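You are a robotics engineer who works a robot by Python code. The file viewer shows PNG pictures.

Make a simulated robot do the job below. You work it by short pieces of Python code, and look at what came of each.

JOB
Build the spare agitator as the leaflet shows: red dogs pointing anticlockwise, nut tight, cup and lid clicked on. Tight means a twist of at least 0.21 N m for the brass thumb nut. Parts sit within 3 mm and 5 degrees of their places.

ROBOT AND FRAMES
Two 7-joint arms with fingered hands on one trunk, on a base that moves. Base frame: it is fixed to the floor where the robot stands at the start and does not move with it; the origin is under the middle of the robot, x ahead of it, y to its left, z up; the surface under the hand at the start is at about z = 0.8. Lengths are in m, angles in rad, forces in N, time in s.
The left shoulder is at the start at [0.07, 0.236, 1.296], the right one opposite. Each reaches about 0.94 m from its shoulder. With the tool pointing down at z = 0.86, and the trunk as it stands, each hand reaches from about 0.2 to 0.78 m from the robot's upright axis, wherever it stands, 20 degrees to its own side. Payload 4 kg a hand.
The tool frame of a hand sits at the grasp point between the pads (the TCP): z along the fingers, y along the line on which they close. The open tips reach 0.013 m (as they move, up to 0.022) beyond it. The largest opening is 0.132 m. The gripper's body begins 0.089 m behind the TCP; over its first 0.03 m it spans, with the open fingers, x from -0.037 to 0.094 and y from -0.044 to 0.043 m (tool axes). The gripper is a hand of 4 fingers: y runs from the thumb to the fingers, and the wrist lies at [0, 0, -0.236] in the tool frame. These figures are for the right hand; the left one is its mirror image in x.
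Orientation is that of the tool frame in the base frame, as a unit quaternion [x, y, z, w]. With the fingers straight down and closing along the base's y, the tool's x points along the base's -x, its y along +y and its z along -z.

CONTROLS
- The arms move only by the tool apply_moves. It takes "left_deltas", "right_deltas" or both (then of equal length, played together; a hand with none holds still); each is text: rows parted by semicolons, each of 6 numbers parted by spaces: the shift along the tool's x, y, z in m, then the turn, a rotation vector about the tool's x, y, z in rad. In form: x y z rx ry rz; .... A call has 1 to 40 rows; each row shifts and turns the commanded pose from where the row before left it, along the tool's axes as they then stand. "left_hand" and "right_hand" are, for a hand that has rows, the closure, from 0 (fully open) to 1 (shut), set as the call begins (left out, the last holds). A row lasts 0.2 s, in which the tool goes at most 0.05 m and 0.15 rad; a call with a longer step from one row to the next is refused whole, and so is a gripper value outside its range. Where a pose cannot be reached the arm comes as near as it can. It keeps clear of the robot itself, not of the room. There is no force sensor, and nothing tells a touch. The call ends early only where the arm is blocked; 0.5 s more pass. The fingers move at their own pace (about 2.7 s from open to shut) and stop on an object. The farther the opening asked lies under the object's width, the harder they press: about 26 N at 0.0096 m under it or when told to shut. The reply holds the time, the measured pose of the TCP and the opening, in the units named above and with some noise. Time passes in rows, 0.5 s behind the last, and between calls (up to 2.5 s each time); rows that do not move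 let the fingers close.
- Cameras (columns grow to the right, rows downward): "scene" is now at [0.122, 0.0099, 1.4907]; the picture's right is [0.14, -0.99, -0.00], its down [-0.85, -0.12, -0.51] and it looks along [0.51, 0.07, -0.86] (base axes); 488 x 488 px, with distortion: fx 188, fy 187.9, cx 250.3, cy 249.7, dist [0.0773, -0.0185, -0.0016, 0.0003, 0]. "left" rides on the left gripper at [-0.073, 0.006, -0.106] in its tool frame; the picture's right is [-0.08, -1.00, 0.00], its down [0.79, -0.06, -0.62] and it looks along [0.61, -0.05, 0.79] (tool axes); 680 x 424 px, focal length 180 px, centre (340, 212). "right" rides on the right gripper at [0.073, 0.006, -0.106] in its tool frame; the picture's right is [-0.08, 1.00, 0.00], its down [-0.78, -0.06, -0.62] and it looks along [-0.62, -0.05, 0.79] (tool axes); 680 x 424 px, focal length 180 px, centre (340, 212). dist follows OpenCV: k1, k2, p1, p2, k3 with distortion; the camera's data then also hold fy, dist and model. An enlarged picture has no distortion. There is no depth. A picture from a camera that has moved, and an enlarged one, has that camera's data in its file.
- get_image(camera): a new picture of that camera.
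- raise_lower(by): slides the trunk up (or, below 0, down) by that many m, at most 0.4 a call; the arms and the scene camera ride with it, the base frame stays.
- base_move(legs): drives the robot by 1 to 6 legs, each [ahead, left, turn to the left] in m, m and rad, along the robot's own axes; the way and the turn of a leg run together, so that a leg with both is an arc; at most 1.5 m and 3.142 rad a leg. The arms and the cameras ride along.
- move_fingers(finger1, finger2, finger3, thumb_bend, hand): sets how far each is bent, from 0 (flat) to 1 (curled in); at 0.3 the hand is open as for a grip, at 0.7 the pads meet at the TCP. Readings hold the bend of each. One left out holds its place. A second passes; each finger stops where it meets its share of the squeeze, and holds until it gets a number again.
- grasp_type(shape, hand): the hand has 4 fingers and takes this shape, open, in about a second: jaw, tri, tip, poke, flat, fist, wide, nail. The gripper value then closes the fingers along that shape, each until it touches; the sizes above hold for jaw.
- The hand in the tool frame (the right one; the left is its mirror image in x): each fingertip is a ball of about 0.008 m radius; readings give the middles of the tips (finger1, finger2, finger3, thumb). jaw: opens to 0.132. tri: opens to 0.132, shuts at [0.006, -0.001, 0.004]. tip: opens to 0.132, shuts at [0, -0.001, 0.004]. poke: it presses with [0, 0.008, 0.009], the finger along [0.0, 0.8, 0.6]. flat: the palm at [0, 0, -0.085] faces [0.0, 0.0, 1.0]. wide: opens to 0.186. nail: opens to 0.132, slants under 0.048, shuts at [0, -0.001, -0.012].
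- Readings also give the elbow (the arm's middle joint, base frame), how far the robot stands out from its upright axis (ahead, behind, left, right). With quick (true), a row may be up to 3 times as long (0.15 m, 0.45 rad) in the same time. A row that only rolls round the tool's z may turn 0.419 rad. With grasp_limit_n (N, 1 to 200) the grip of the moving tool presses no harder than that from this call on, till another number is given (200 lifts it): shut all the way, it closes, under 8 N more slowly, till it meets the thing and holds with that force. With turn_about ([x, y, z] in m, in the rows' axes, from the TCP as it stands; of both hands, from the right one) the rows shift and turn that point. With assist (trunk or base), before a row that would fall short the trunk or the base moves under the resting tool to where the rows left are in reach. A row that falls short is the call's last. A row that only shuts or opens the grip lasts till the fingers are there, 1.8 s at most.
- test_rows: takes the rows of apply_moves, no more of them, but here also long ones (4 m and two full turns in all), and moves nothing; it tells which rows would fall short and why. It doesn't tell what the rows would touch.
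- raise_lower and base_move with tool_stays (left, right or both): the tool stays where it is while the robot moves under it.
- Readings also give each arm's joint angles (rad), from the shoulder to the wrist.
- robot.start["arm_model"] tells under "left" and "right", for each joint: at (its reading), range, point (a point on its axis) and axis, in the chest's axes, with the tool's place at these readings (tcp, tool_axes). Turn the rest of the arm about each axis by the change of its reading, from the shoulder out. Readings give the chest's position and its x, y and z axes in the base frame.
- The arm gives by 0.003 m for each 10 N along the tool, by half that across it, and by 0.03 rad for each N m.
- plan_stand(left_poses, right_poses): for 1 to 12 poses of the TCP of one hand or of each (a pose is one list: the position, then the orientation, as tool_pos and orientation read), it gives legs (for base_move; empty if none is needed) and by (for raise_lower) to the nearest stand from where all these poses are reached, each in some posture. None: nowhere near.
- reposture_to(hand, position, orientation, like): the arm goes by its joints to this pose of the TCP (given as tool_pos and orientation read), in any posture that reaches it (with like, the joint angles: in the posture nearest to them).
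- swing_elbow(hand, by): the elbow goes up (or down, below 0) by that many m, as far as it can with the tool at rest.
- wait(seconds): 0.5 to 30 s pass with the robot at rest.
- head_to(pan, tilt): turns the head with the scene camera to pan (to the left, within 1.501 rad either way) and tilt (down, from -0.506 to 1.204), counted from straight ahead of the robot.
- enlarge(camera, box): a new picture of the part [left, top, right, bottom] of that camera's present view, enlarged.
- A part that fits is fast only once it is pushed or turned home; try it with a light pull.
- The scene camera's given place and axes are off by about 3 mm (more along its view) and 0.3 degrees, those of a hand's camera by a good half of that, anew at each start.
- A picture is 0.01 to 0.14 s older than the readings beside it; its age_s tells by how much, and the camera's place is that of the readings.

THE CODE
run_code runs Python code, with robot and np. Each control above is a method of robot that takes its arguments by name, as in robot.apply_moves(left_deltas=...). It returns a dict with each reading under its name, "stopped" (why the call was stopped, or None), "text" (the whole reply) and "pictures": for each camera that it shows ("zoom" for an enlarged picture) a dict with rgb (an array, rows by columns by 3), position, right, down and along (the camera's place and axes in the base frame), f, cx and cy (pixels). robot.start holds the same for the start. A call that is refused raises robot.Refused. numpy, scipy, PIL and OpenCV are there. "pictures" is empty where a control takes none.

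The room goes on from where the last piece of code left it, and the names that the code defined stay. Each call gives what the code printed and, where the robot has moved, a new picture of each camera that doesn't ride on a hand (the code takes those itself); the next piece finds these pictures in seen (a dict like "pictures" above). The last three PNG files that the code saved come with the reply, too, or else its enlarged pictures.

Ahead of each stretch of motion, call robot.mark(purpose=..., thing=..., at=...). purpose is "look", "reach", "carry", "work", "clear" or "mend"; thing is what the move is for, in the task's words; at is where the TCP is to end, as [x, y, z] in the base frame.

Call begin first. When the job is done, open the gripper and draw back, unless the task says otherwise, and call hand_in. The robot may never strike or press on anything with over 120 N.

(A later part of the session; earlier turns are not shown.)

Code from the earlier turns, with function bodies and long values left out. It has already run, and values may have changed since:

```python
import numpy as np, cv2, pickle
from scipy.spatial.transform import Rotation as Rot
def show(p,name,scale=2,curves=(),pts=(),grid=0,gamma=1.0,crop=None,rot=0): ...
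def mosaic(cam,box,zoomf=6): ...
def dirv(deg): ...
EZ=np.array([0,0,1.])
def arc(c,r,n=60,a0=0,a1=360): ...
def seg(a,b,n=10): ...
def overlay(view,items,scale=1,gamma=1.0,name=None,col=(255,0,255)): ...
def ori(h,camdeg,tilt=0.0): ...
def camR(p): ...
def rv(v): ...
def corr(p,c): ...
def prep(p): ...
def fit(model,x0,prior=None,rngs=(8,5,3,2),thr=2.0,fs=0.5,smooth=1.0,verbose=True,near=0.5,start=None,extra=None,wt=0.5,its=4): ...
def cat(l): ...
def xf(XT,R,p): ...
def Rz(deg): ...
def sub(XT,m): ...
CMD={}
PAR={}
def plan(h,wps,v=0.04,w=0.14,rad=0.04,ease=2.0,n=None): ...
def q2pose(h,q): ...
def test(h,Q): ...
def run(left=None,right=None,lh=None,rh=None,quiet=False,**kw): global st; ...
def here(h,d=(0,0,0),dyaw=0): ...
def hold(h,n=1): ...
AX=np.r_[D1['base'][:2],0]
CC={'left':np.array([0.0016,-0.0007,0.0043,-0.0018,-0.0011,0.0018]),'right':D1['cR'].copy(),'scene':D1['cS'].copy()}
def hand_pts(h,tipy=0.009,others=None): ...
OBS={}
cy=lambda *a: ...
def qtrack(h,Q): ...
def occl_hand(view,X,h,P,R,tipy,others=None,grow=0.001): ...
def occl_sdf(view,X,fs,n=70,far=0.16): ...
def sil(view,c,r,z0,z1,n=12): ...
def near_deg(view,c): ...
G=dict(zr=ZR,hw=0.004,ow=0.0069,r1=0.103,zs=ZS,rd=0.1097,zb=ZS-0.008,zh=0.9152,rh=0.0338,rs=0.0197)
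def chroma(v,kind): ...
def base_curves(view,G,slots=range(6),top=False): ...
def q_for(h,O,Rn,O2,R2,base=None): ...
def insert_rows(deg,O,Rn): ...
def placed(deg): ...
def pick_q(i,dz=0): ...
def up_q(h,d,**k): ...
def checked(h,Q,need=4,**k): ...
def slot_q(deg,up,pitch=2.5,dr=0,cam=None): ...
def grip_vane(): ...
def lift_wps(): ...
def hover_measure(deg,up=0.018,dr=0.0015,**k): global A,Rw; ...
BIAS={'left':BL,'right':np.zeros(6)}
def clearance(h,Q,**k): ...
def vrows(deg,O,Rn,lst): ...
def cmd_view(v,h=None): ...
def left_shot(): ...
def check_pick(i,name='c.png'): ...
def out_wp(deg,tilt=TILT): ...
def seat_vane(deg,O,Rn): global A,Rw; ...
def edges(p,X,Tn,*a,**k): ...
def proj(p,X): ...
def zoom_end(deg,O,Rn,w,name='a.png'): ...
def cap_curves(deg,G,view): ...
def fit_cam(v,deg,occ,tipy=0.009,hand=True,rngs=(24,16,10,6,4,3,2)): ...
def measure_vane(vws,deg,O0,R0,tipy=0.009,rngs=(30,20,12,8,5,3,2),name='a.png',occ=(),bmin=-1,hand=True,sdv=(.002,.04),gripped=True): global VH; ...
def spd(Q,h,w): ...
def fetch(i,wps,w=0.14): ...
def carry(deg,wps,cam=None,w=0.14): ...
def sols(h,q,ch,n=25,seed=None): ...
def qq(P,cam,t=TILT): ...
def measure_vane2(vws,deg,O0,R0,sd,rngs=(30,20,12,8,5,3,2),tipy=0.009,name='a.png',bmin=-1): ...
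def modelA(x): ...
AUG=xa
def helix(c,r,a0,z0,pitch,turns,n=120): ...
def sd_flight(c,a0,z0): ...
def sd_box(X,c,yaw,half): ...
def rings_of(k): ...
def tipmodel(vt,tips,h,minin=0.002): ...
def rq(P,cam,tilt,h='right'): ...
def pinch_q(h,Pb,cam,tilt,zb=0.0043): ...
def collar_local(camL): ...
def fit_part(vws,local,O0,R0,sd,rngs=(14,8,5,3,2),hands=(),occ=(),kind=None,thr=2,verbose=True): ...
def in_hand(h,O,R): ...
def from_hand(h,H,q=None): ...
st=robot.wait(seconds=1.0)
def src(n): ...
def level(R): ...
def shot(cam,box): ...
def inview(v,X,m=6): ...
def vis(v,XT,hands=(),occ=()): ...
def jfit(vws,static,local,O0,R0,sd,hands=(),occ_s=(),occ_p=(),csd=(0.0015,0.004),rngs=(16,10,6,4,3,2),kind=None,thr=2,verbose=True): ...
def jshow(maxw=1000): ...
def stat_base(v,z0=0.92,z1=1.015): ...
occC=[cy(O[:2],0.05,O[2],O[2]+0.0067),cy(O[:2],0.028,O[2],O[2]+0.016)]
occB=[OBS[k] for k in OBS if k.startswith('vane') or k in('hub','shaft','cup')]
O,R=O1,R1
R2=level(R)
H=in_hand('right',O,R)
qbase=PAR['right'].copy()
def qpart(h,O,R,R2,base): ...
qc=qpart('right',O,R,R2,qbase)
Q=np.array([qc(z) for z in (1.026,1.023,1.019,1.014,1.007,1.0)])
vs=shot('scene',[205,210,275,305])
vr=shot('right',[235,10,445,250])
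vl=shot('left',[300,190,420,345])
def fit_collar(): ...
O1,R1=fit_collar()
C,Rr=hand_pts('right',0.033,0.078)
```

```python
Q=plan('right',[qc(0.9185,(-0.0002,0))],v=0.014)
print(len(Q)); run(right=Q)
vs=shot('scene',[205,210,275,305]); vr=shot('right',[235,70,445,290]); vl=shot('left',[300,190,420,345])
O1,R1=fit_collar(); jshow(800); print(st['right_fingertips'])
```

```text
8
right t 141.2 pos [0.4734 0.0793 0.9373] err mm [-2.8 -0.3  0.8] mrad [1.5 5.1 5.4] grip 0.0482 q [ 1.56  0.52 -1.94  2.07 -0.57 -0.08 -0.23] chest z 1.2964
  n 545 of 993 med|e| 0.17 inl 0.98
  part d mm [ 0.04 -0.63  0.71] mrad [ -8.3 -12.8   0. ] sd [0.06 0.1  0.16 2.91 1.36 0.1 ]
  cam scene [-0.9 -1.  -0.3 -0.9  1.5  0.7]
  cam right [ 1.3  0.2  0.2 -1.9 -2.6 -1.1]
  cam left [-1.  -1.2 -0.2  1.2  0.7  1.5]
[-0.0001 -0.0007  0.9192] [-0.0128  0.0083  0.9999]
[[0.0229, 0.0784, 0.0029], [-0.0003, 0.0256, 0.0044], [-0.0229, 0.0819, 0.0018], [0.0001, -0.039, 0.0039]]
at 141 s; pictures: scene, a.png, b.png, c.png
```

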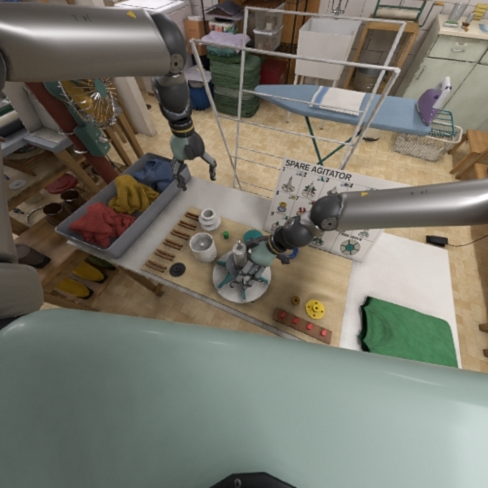

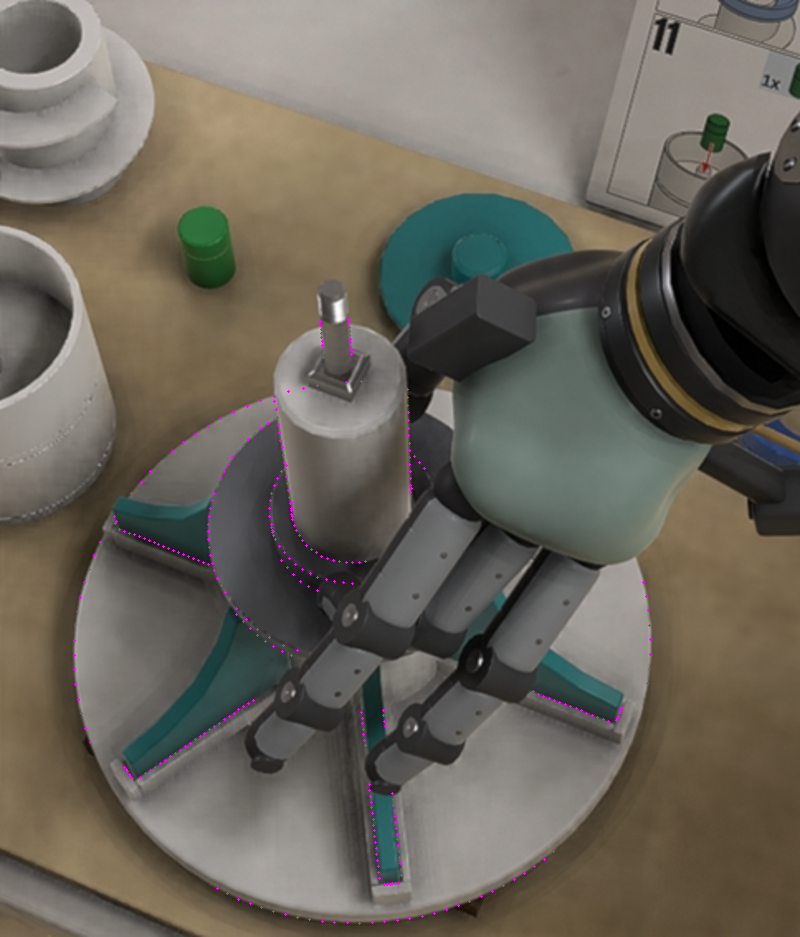

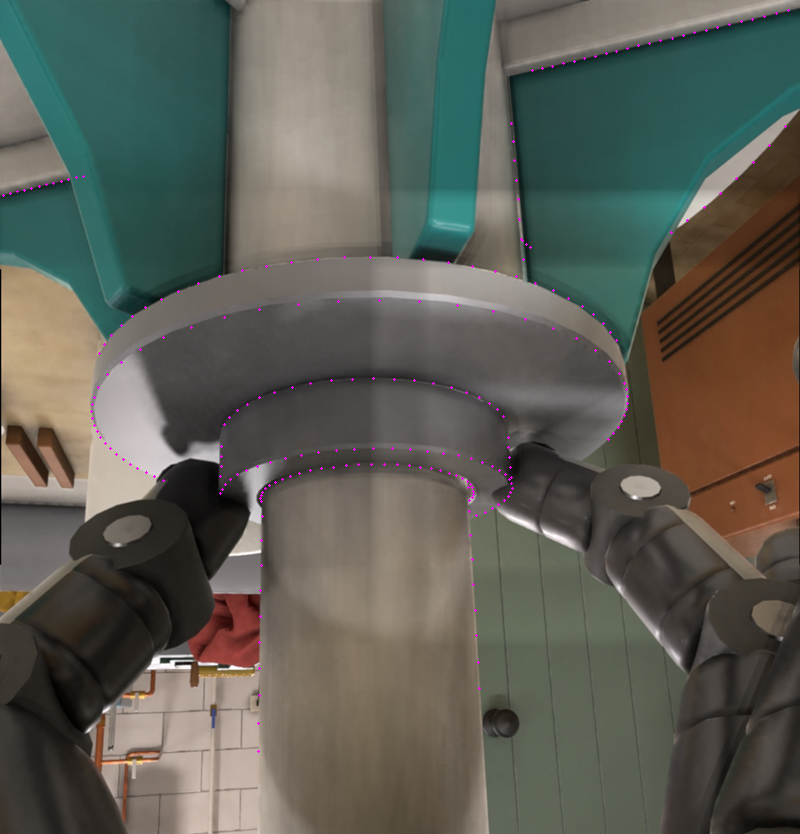

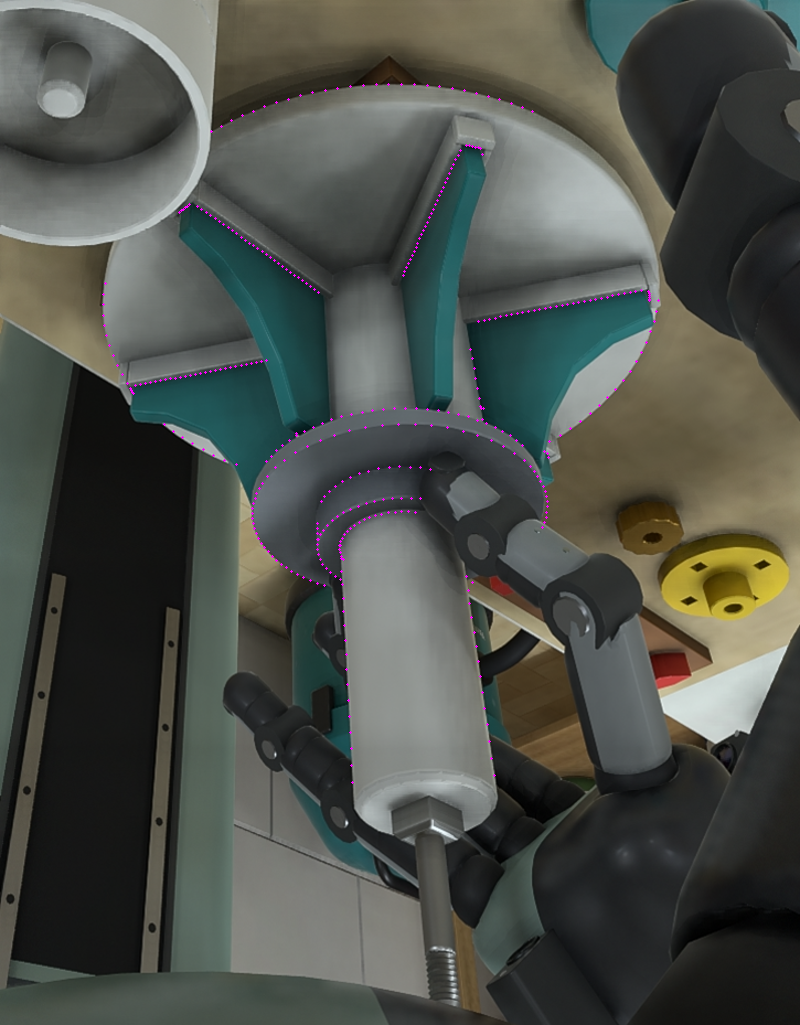

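```python
H=in_hand('right',O1,R1)
Q=np.array([here('right',(0,0.0002,-0.0028)),here('right',(0,0.0003,-0.0046))])
run(right=Q)
vs=shot('scene',[205,210,275,305]); vr=shot('right',[235,70,445,290]); vl=shot('left',[300,190,420,345])
O1,R1=fit_collar(); jshow(800); print(st['right_fingertips'])
```

```text
right t 141.9 pos [0.4729 0.0781 0.9346] err mm [-3.3 -1.8  2.7] mrad [4.7 5.7 4.1] grip 0.0482 q [ 1.55  0.51 -1.94  2.06 -0.57 -0.08 -0.24] chest z 1.2964
  n 549 of 1002 med|e| 0.16 inl 0.96
  part d mm [1.02 0.04 1.73] mrad [ 3.8  1.8 -0. ] sd [0.06 0.1  0.16 2.87 1.29 0.1 ]
  cam scene [-0.9 -0.7  0.1 -0.7  1.6  1.5]
  cam right [ 0.6  1.8 -0.5 -2.2 -4.1 -1.3]
  cam left [-1.  -1.  -0.5  1.7  0.7  1.5]
[ 0.0009 -0.0003  0.9163] [-0.011   0.0045  0.9999]
[[0.0229, 0.0784, 0.0029], [-0.0003, 0.0256, 0.0044], [-0.0229, 0.0819, 0.0018], [0.0001, -0.039, 0.0039]]
at 142 s; pictures: scene, a.png, b.png, c.png
```

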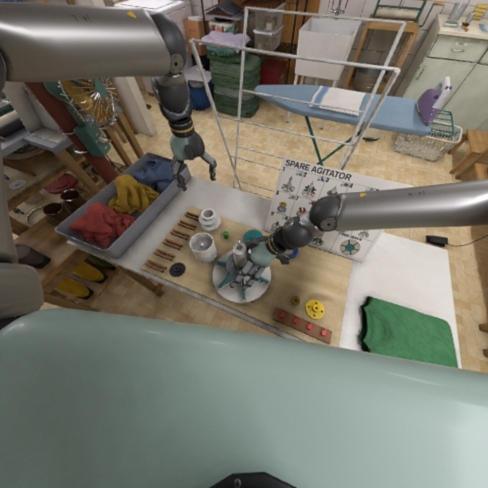

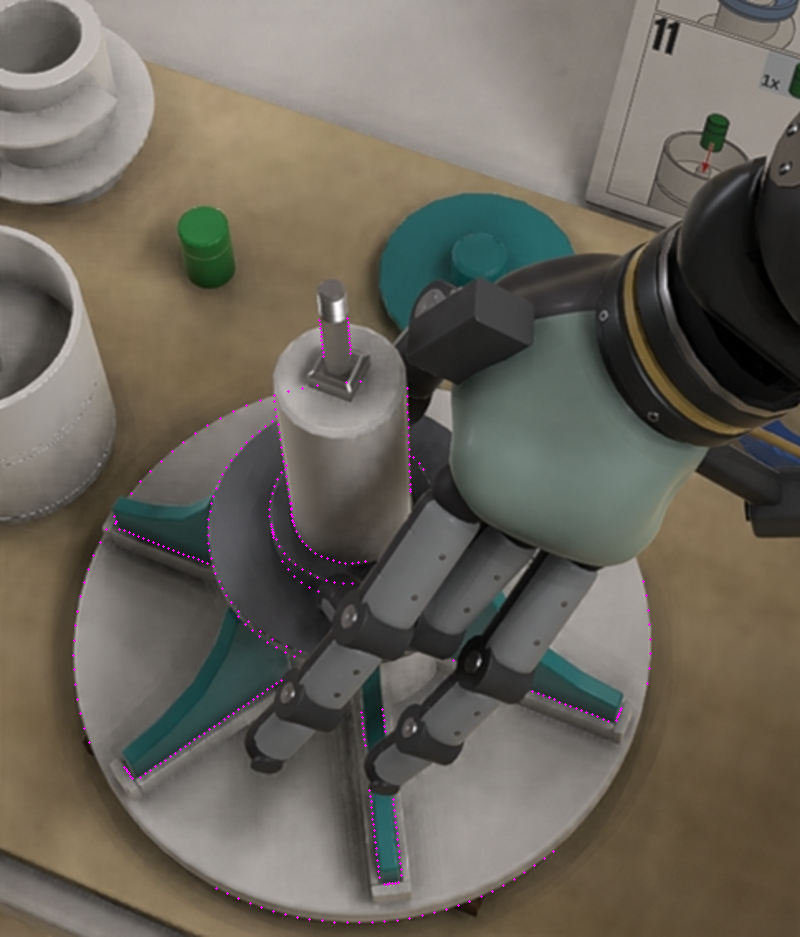

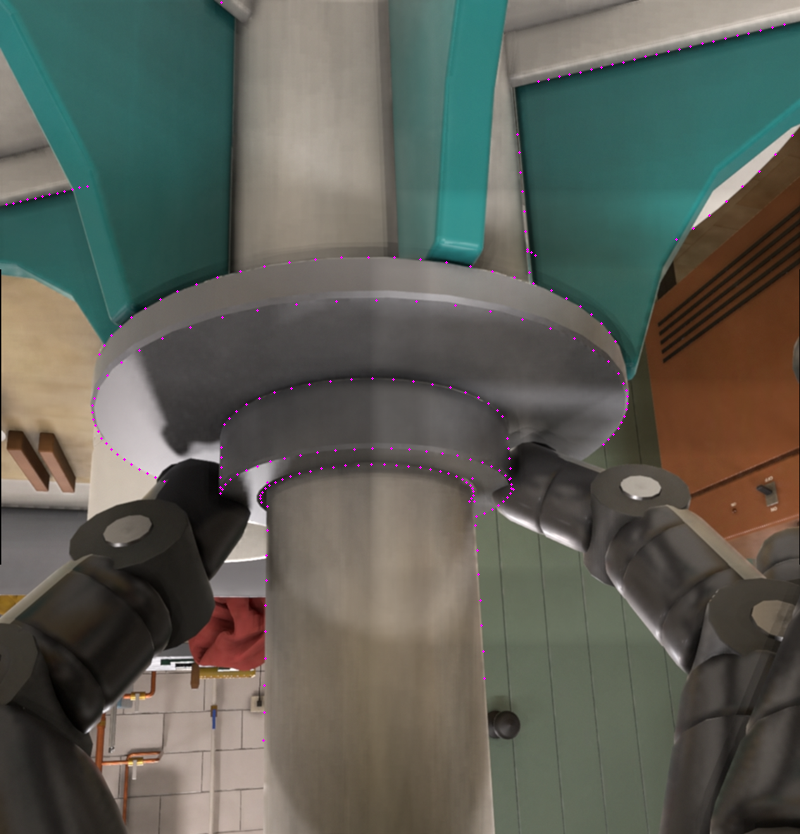

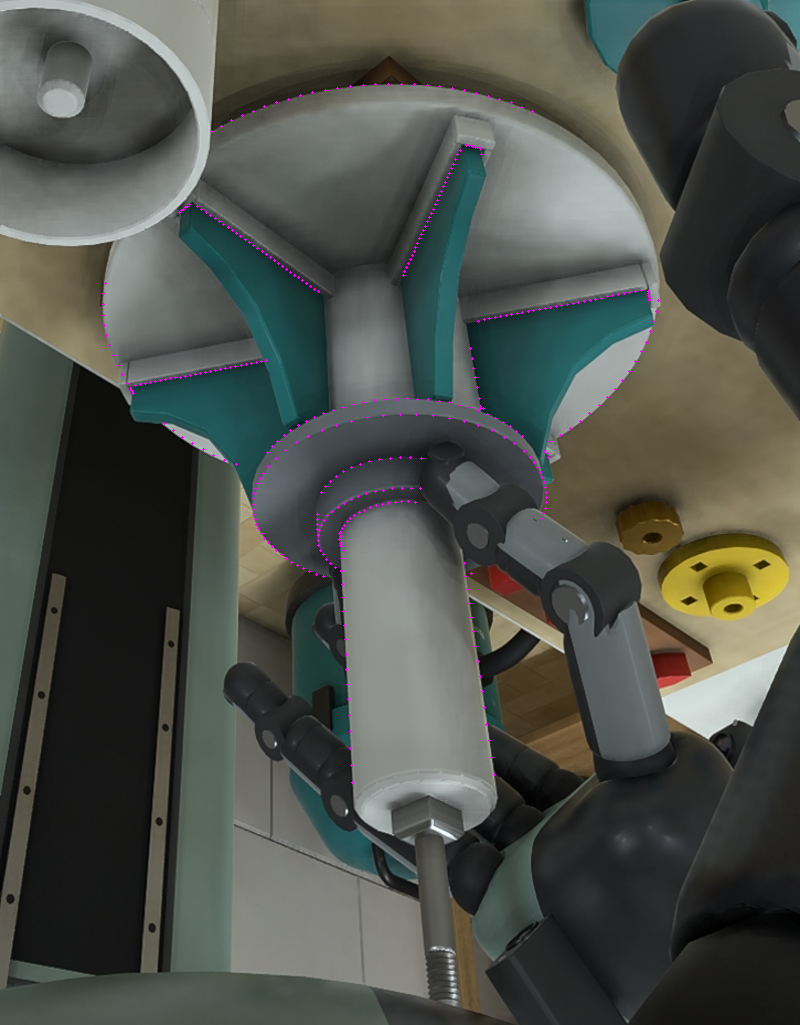

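```python
OBS['grey']=cy(AX[:2],0.05,0.9152,0.922); OBS['greyboss']=cy(AX[:2],0.028,0.9152,0.9338)
q0=PAR['right'].copy()
w1=q0.copy(); w1[:3]+=dirv(275)*0.055+EZ*0.035
w2=rq([0.545,-0.085,1.0],275,20)
Q=plan('right',[w1,w2],v=0.04)
print(len(Q),clearance('right',Q,tipy=0.052,others=0.10)); print(test('right',Q))
robot.mark(purpose='clear',thing='grey collar',at=[float(x) for x in w2[:3]])
run(right=hold('right',1),rh=0.33)
print(st['right_fingertips'])
assert st['right_grip_width']>0.08
run(right=Q)
vs=shot('scene',[205,210,275,305]); vl=shot('left',[300,190,420,345])
O1,R1=jfit([vs,vl],stat_base,collar_local,AX+EZ*0.9152,np.eye(3),[.003]*3+[.04,.04,1e-4],hands=[('left',0.049,None)],occ_s=[OBS['grey'],OBS['greyboss']]+occB,occ_p=[OBS['shaft']])
print(O1-AX,R1[:,2]); jshow(800)
```

```text
clear: [(np.float64(6.0), 'grey', 'row0', '[0, -53, 4]'), (np.float64(11.7), 'greyboss', 'row0', '[0, -53, 4]'), (np.float64(14.3), 'vane195', 'row0', '[0, 52, 5]'), (np.float64(17.3), 'hub', 'row0', '[0, -53, 4]')]
7 6.0
every row is in reach
right fingertips at the last pose, as now bent (base frame): [[0.468, -0.112, 0.986], [0.518, -0.086, 0.994], [0.46, -0.07, 1.004], [0.583, -0.081, 0.995]]
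right t 143.8 pos [0.4731 0.0795 0.9333] err mm [-3.1 -0.4  1.4] mrad [3.3 7.  4.6] grip 0.0922 q [ 1.55  0.51 -1.94  2.06 -0.57 -0.08 -0.24] chest z 1.2964
[[0.0227, 0.1027, -0.0122], [0.0001, 0.0531, 0.0044], [-0.0234, 0.0981, -0.0085], [0.0005, -0.0547, 0.0043]]
right t 146.2 pos [ 0.5439 -0.0841  0.9975] err mm [-2.   0.6  0.4] mrad [0.3 1.1 0.9] grip 0.0908 q [ 1.89  0.7  -1.99  2.03 -0.94  0.23 -0.29] chest z 1.2964
  n 578 of 1007 med|e| 0.16 inl 0.96
  part d mm [-0.36 -0.56  0.18] mrad [10.2 -7.2 -0. ] sd [0.16 0.11 0.16 2.65 2.99 0.1 ]
  cam scene [ 0.1 -0.3  0.   0.  -0.1 -0.6]
  cam left [-0.6 -0.4 -0.5  2.5  0.5  1.2]
[-0.0004 -0.0006  0.9154] [-0.0072 -0.0102  0.9999]
at 146 s; pictures: scene, a.png, b.png
```

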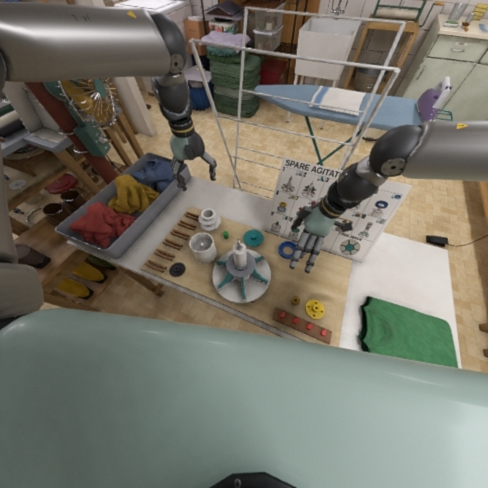

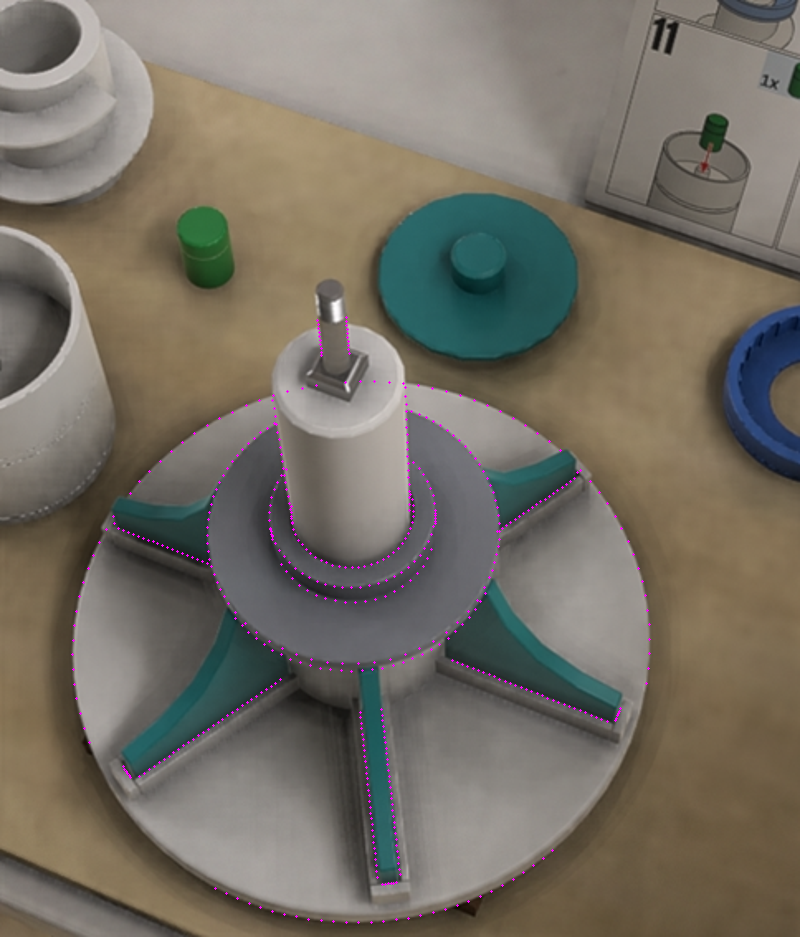

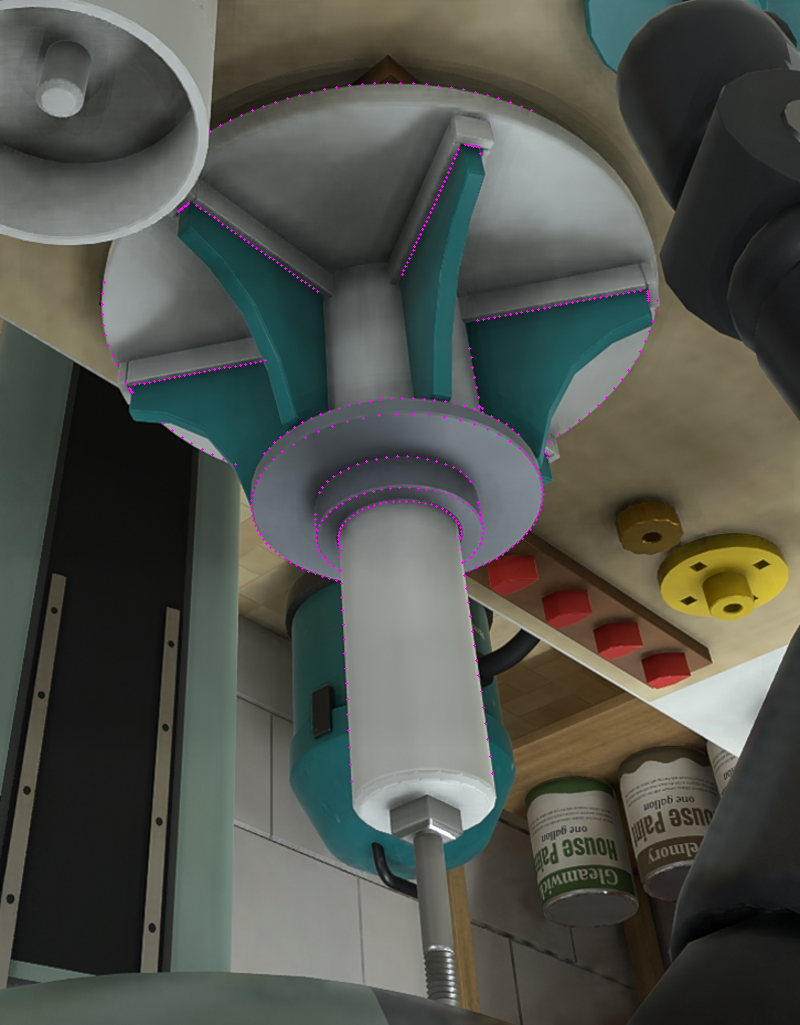

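```python
AH=0.083
def auger_local(camL):
    v=dict(position=camL); l=[arc([0,0,AH],0.0289,60),arc([0,0,AH],0.0205,60)]
    t=np.linspace(0.01,1.49,150); a=np.radians(243-360*t); X=np.c_[0.045*np.cos(a),0.045*np.sin(a),0.0725-0.001-0.041*t]
    T=np.gradient(X,axis=0); T/=np.linalg.norm(T,axis=1)[:,None]; l.append((X,T))
    l.append(seg(polar0(0.031,243,0.0715),polar0(0.044,243,0.0715),8))
    l.append(sil(v,np.zeros(3),0.0289,0.002,0.081,30))
    nd=np.degrees(np.arctan2(camL[1],camL[0])); l.append(arc([0,0,0.0003],0.0289,24,nd-70,nd+70))
    XT=cat(l); X=XT[0]
    # self-occlusion: tube and flight
    d=camL-X; Ln=np.linalg.norm(d,axis=1); d/=Ln[:,None]; s=np.arange(0.003,0.14,0.0008); Pn=X[:,None]+d[:,None]*s[None,:,None]
    r=np.linalg.norm(Pn[...,:2],axis=2); tt=((243-np.degrees(np.arctan2(Pn[...,1],Pn[...,0])))%360)/360
    hit=(r<0.0285)&(r>0.021)&(Pn[...,2]<AH-0.0004)&(Pn[...,2]>0)
    for k in(0,1): hit|=(r<0.0445)&(r>0.028)&(tt+k<1.5)&(abs(Pn[...,2]-(0.0715-0.041*(tt+k)))<0.0012)
    return sub(XT,~hit.any(1))
polar0=lambda r,deg,z:dirv(deg)*r+EZ*z
vl=shot('left',[295,80,385,175]); vl2=shot('left',[300,190,420,345]); vs=shot('scene',[190,195,275,305])
def stat2(v): return cat([stat_base0(v),xf(collar_local(v['position']-AX-EZ*0.9153),np.eye(3),AX+EZ*0.9153)])
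def stat_base0(v):
    c=AX; l=[]; nd=near_deg(v,c)
    for k in range(6):
        e=dirv(15+60*k); t=np.cross(EZ,e); o=c+EZ*G['zr']
        for s in(-1,1): l.append(seg(o+e*.038+t*s*G['hw'],o+e*.1015+t*s*G['hw'],24))
        l.append(seg(o+e*G['r1']-t*.003,o+e*G['r1']+t*.003,6))
    l.append(arc(c+EZ*G['zs'],G['rd'],70,nd+70,nd+290)); l.append(arc(c+EZ*G['zb'],G['rd'],30,nd-35,nd+35))
    l.append(sil(v,c,G['rh'],0.855,0.912)); l.append(sil(v,c,G['rs'],0.936,1.015,20)); l.append(sil(v,AX,0.004,1.032,1.053,10))
    return cat(l)
occB=[OBS[k] for k in OBS if k.startswith('vane') or k in('hub','shaft','cup','grey','greyboss')]
vl=shot('left',[290,80,420,345])
Oa,Ra=jfit([vs,vl],stat2,auger_local,np.r_[AUG[:2],0.8127],np.eye(3),[.003,.003,.0005,1e-4,1e-4,.05],hands=[('left',0.049,None)],occ_s=occB)
print(Oa,Rot.from_matrix(Ra).as_rotvec()); jshow(800)
```

```text
n 822 of 1517 med|e| 0.17 inl 0.95
  part d mm [ 0.4  -0.13 -0.08] mrad [-0.   0.   6.9] sd [0.2  0.21 0.26 0.1  0.1  3.5 ]
  cam scene [ 0.1 -0.7 -0.4 -0.5 -0.  -0.1]
  cam left [-0.8  0.1 -0.7  3.5  0.8  1.4]
[0.7021 0.2576 0.8126] [-0.      0.      0.0069]
at 146 s; pictures: a.png, b.png
```

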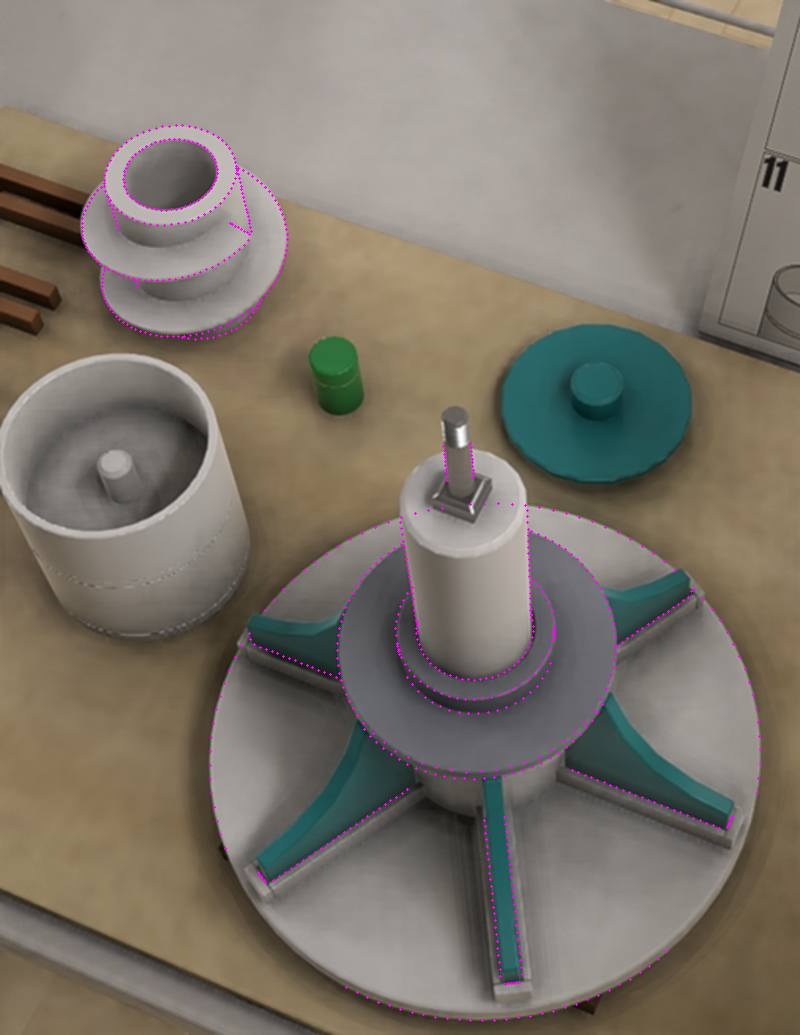

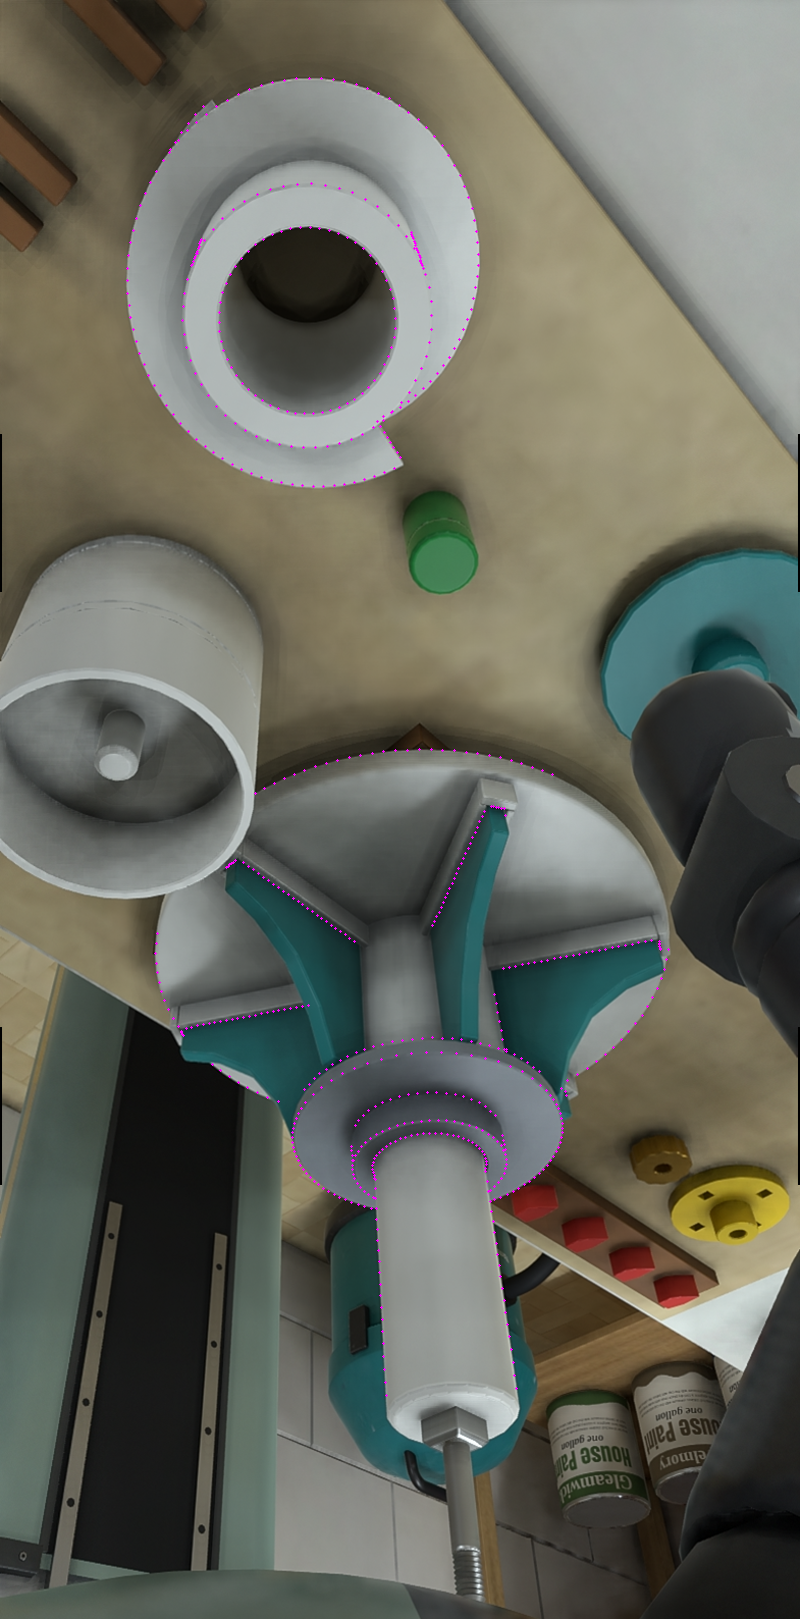

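```python
AUG=Oa.copy()
qg=pinch_q('left',[AUG[0],AUG[1],0.8865],25,0)
Qa=plan('left',[qg],v=0.04)
print(len(Qa),clearance('left',Qa,tipy=0.049)); 
def qaug(z,cam=37): return pinch_q('left',[AX[0],AX[1],z+0.0738],cam,0)
sv=PAR['left'].copy(); PAR['left']=qg.copy()
w1=qg.copy(); w1[2]+=0.12
w2=qaug(1.09); w2[:3]+=dirv(38)*0.10; w2[3]=35
Qb=plan('left',[w1,w2,qaug(1.09),qaug(1.028)],v=0.04,rad=0.035)
PAR['left']=sv
Qc=np.array([qaug(z) for z in np.linspace(1.028,0.9338,5)])
print(len(Qb)); print(test('left',np.vstack([Qa,Qb,Qc])))
print(qtrack('left',np.vstack([Qa,Qb,Qc])))
```

```text
clear: [(np.float64(6.3), 'flight', 'row6', '[23, 49, 5]'), (np.float64(10.8), 'auger', 'row6', '[0, -50, -7]'), (np.float64(61.1), 'cup', 'row6', '[23, 56, -18]'), (np.float64(64.6), 'board', 'row6', '[0, -50, 4]')]
7 6.3
15
every row is in reach
left fingertips at the last pose, as now bent (base frame): [[0.468, 0.135, 1.005], [0.45, 0.121, 1.005], [0.431, 0.107, 1.005], [0.51, 0.042, 1.006]]
[[ 2.0032  0.4961 -2.1707  1.3224 -1.291   0.4581 -1.9286  0.    ]
 [ 1.9558  0.5035 -2.166   1.3262 -1.2584  0.4197 -1.9165  0.    ]
 [ 1.8873  0.5092 -2.1548  1.3187 -1.2211  0.3686 -1.9108  0.    ]
 [ 1.814   0.51   -2.139   1.2975 -1.1886  0.3192 -1.9156  0.    ]
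 [ 1.7375  0.5056 -2.1206  1.2633 -1.1583  0.2734 -1.9293  0.    ]
 [ 1.676   0.4996 -2.0997  1.2279 -1.1402  0.239  -1.9477  0.    ]
 [ 1.6478  0.4997 -2.0768  1.2109 -1.1447  0.2195 -1.9622  0.    ]
 [ 1.6568  0.5084 -2.0551  1.2195 -1.1712  0.2147 -1.9675  0.    ]
 [ 1.7061  0.5226 -2.0391  1.2496 -1.2187  0.2308 -1.9633  0.    ]
 [ 1.779   0.5318 -2.0363  1.2796 -1.2706  0.2688 -1.9572  0.    ]
 [ 1.8581  0.538  -2.0425  1.3246 -1.3125  0.3114 -1.9294  0.    ]
 [ 1.9335  0.5545 -2.04    1.4353 -1.3379  0.3351 -1.8281  0.    ]
 [ 2.0061  0.5647 -2.0387  1.5546 -1.3484  0.3624 -1.7034  0.    ]
 [ 2.0818  0.5641 -2.0393  1.6588 -1.3512  0.4032 -1.5818  0.    ]
 [ 2.1587  0.5548 -2.0373  1.7486 -1.348   0.454  -1.4638  0.    ]
 [ 2.2352  0.5389 -2.0295  1.8245 -1.3405  0.5127 -1.3499  0.    ]
 [ 2.3046  0.5192 -2.0109  1.8951 -1.327   0.5713 -1.232   0.    ]
 [ 2.3437  0.4992 -1.9741  1.9832 -1.2958  0.6025 -1.0881  0.    ]
 [ 2.3584  0.4738 -1.9252  2.0701 -1.257   0.6138 -0.9358  0.    ]
 [ 2.3218  0.4476 -1.9011  2.1463 -1.208   0.5626 -0.8054  0.    ]
 [ 2.2683  0.4392 -1.9262  2.1702 -1.179   0.4871 -0.7798  0.    ]
 [ 2.2484  0.4364 -1.934   2.1753 -1.1724  0.461  -0.7749  0.    ]
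 [ 2.2469  0.4369 -1.9323  2.1752 -1.1743  0.4606 -0.7752  0.    ]
 [ 2.1982  0.4288 -1.9534  2.1838 -1.1585  0.3972 -0.7665  0.    ]
 [ 2.1462  0.42   -1.9735  2.1866 -1.1465  0.3334 -0.7629  0.    ]
 [ 2.0916  0.4108 -1.9927  2.1835 -1.1374  0.2699 -0.764   0.    ]
 [ 2.0346  0.4017 -2.0108  2.1748 -1.1305  0.2073 -0.7698  0.    ]]
at 146 s; pictures: scene
```

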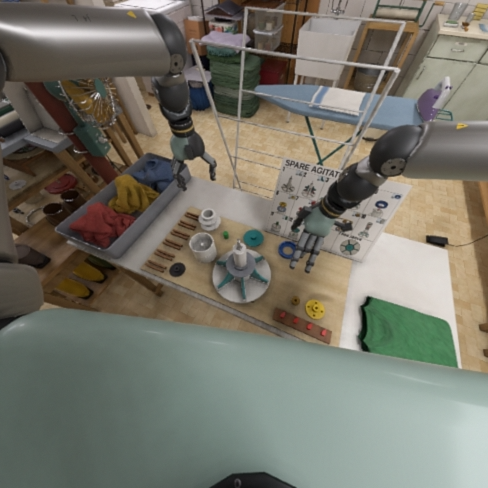

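```python
robot.mark(purpose='reach',thing='white auger',at=[float(x) for x in qg[:3]])
run(left=np.vstack([Qa,Qa[-1:]]))
vl=shot('left',[230,60,450,310]); vs=shot('scene',[190,195,275,305])
def fit_aug(vws,O,R,sd,hands):
    O1,R1=jfit(vws,stat2,auger_local,O,R,sd,hands=hands,occ_s=occB+[cy(O[:2],0.045,O[2],O[2]+AH)]); return O1,R1
# hand pose from the auger as seen
vlc=vl
def mdl(x): 
    w=corr(vl,x); return [(w,LA)]
LA=xf(auger_local((vl['position']-Oa)@Ra),Ra,Oa); LA=sub(LA,vis(vl,LA,[('left',0.049,None)]))
Ov,Rv=fit_part([vl],auger_local,Oa,Ra,[.003,.003,.003,.002,.002,.01],hands=[('left',0.049,None)])
print('auger top in tool',in_hand('left',Ov+EZ*AH,Rv)[0], st['left_fingertips'])
overlay(vl,[fit_part.m[0][1]],scale=0.7).save('a.png'); show(vs,'b.png',scale=1.5)
```

```text
left t 148.8 pos [0.7    0.2561 0.8894] err mm [-3.5 -2.1  1.3] mrad [2.4 4.5 1.2] grip 0.0796 q [ 1.71  0.49 -2.19  1.28 -1.07  0.27 -1.89] chest z 1.2964
  n 93 of 249 med|e| 0.37 inl 0.88
  part d mm [0.28 0.18 1.05] mrad [-0.3  0.5 -6.4] sd [0.09 0.09 0.06 1.37 1.39 3.23]
auger top in tool [-0.0003  0.     -0.0059] [[-0.0229, 0.0491, 0.0053], [0.0, 0.0495, 0.0046], [0.0229, 0.0492, 0.0045], [0.0001, -0.0491, 0.0038]]
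at 149 s; pictures: scene, a.png, b.png
```

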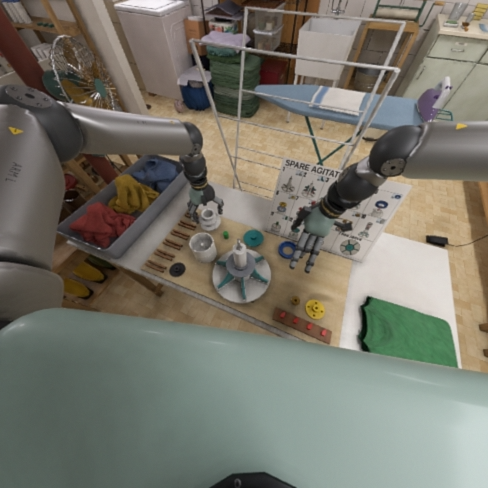

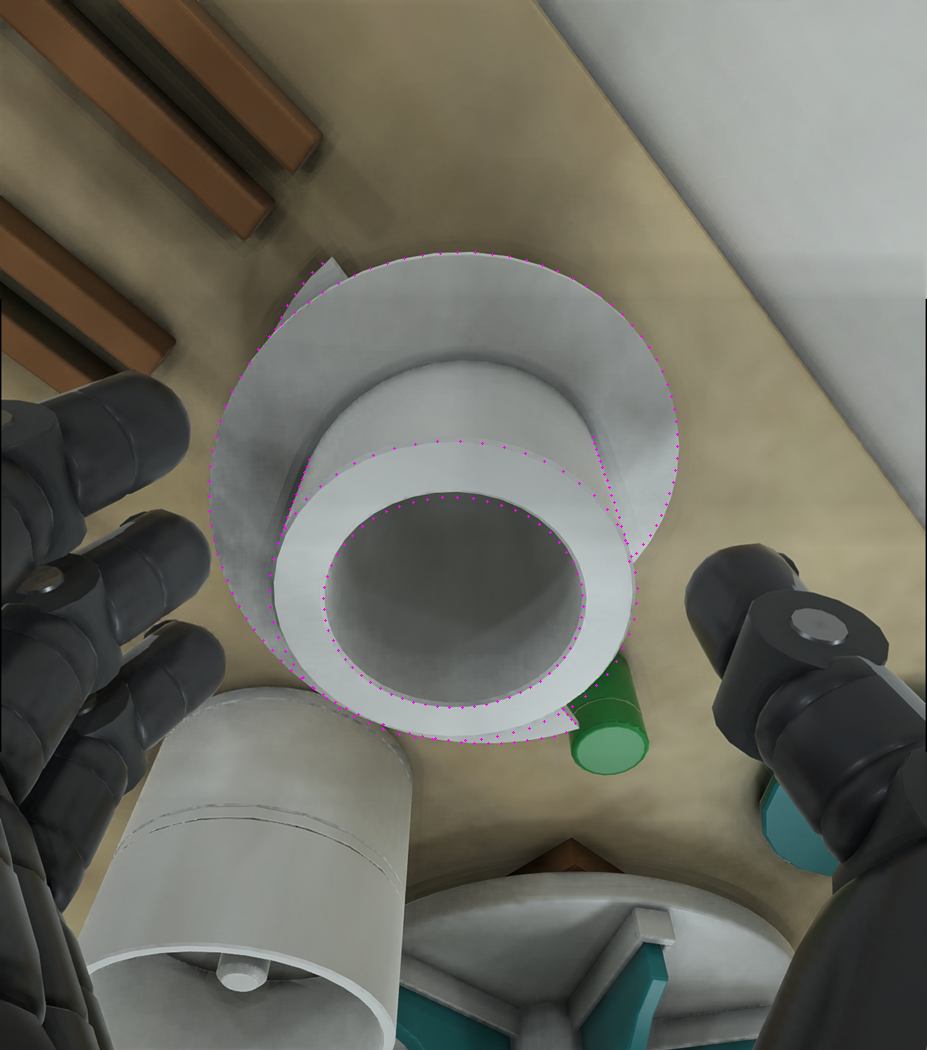

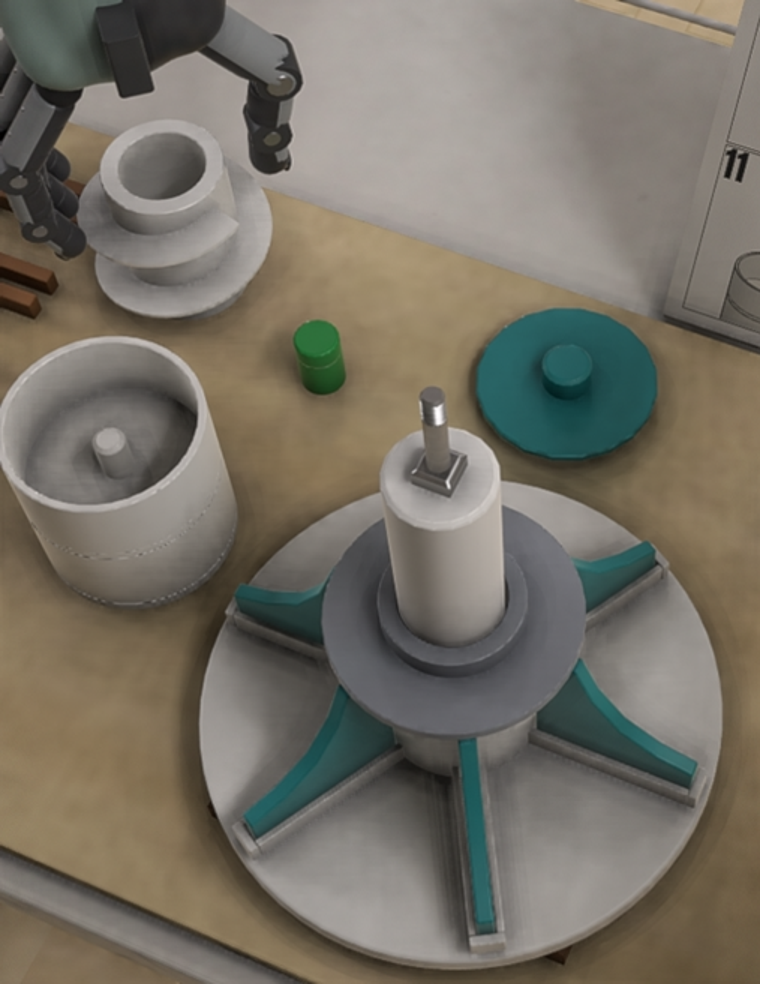

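```python
run(left=hold('left',1),lh=1.0,grasp_limit_n=18)
print(st['left_fingertips'],st['left_bend'])
vl=shot('left',[230,60,450,310])
Ov,Rv=fit_part([vl],auger_local,Oa,Ra,[.003,.003,.003,.01,.01,.02],hands=[('left',0.036,None)],rngs=(20,14,10,6,4,3,2))
print('auger top in tool',in_hand('left',Ov+Rv[:,2]*AH,Rv)[0],Rv[:,2])
overlay(vl,[fit_part.m[0][1]],scale=0.7).save('a.png')
```

```text
left t 150.7 pos [0.6999 0.2564 0.8898] err mm [-3.6 -1.8  1.7] mrad [-0.   6.   1.2] grip 0.0485 q [ 1.71  0.49 -2.19  1.27 -1.07  0.27 -1.89] chest z 1.2964
[[-0.0239, 0.0249, 0.0045], [-0.0003, 0.034, 0.0061], [0.023, 0.0253, 0.0047], [0.0001, -0.0383, 0.0041]] [0.59, 0.54, 0.59, 0.53]
  n 85 of 221 med|e| 0.23 inl 0.95
  part d mm [ 0.25 -0.98  0.16] mrad [-8.3 12.1 -7.3] sd [0.07 0.1  0.09 1.35 1.17 2.96]
auger top in tool [-0.001  -0.0008 -0.005 ] [0.0122 0.0083 0.9999]
at 151 s; pictures: scene, a.png
```

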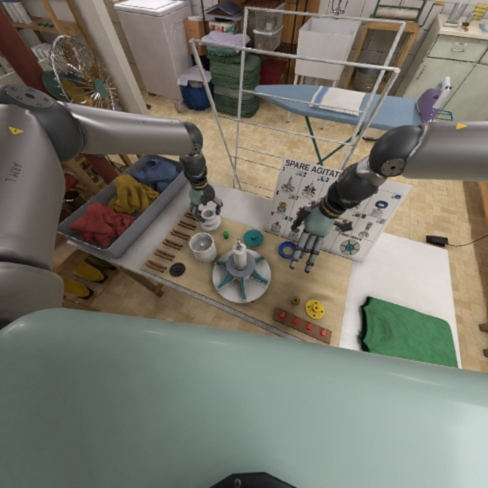

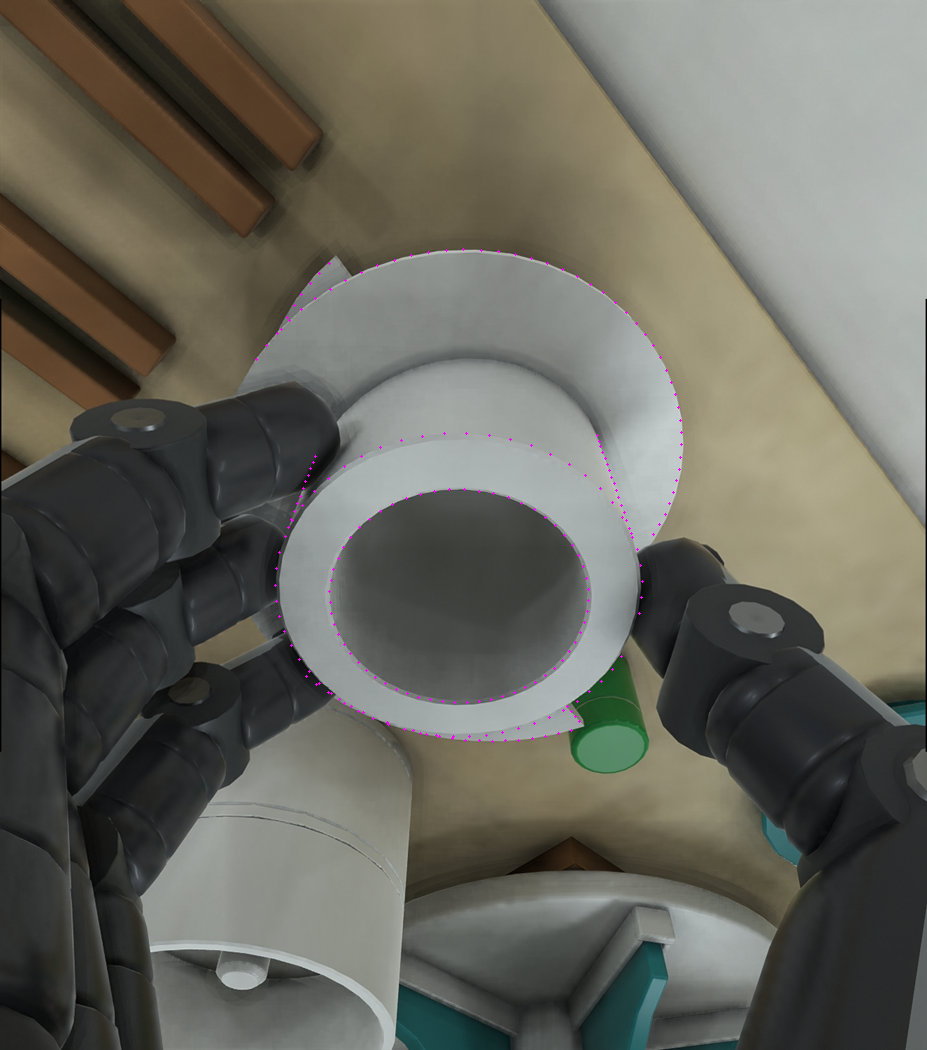

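```python
OBS.pop('auger');OBS.pop('flight')
Oh=Oa+np.array([0.0003,-0.0008,0]); Rh=Ra
HA=in_hand('left',Oh,Rh)
heldA=np.vstack([arc([0,0,0],0.0289,24)[0],arc([0,0,0],0.0205,16)[0],arc([0,0,0.011],0.045,24)[0],arc([0,0,0.04],0.045,24)[0]])@HA[1].T+HA[0]
Rtar=Rz(np.radians(12)) if abs(Rz(np.pi/2)[0,0])<1e-6 else Rz(12)
print(Rtar.round(3))
def qaug(z):
    q=q_for('left',Oh,Rh,AX+EZ*z,Rtar)
    Rt=q2pose('left',q)[1]; q[3]=37; q[5:]=Rot.from_matrix(Rt@ori('left',37,0).T).as_rotvec(); return q
w1=PAR['left'].copy(); w1[2]+=0.13
w2=qaug(1.092); w2[:3]+=dirv(38)*0.10; w2[3]=35
Qb=plan('left',[w1,w2,qaug(1.095),qaug(1.033)],v=0.038,rad=0.035)
print(len(Qb),qaug(1.033)); c=clearance('left',Qb[1:],tipy=0.036,held=heldA)
assert c>4
robot.mark(purpose='carry',thing='white auger',at=[float(x) for x in qaug(0.9338)[:3]])
run(left=np.vstack([Qb,Qb[-1:]]))
print(st['left_fingertips'])
vl=shot('left',[230,40,450,300]); vs=shot('scene',[205,200,275,305]); vr=shot('right',[280,150,400,330])
O,R=from_hand('left',HA)
HL=[('left',0.034,None),('right',0.053,0.10)]
O1,R1=fit_aug([vs,vr,vl],O,R,[.003]*3+[.04,.04,.03],HL); print(O1-AX,R1[:,2]); jshow(800)
```

```text
[[ 0.978 -0.208  0.   ]
 [ 0.208  0.978  0.   ]
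 [ 0.     0.     1.   ]]
16 [ 0.4808  0.084   1.1085 37.      0.      0.0012 -0.0059 -0.0069]
  clear: [(np.float64(11.3), 'square', 'row14', 'held'), (np.float64(11.7), 'shaft', 'row14', 'held'), (np.float64(14.3), 'stud', 'row11.5', 'held'), (np.float64(36.2), 'board', 'row0', 'held')]
left t 154.6 pos [0.4782 0.0815 1.1103] err mm [-2.6 -2.5  1.8] mrad [1.9 2.7 0.2] grip 0.045 q [ 2.29  0.43 -1.94  2.19 -1.15  0.49 -0.76] chest z 1.296
[[-0.0232, 0.0235, 0.0054], [-0.0001, 0.0314, 0.0049], [0.023, 0.023, 0.0054], [-0.0004, -0.0363, 0.0031]]
  n 685 of 1469 med|e| 0.21 inl 0.95
  part d mm [ 2.71 -2.36  0.2 ] mrad [-22.2 -19.3   2.5] sd [0.17 0.18 0.21 1.53 1.56 3.11]
  cam scene [-1.6 -0.7 -0.1 -0.7  2.  -1.6]
  cam right [-0.8  1.2  0.6  4.8  0.5 -0.3]
  cam left [ 0.7 -0.2  0.6  0.1  2.1  0.6]
[ 0.0025 -0.002   1.0332] [-0.0192  0.021   0.9996]
at 155 s; pictures: scene, a.png, b.png, c.png
```

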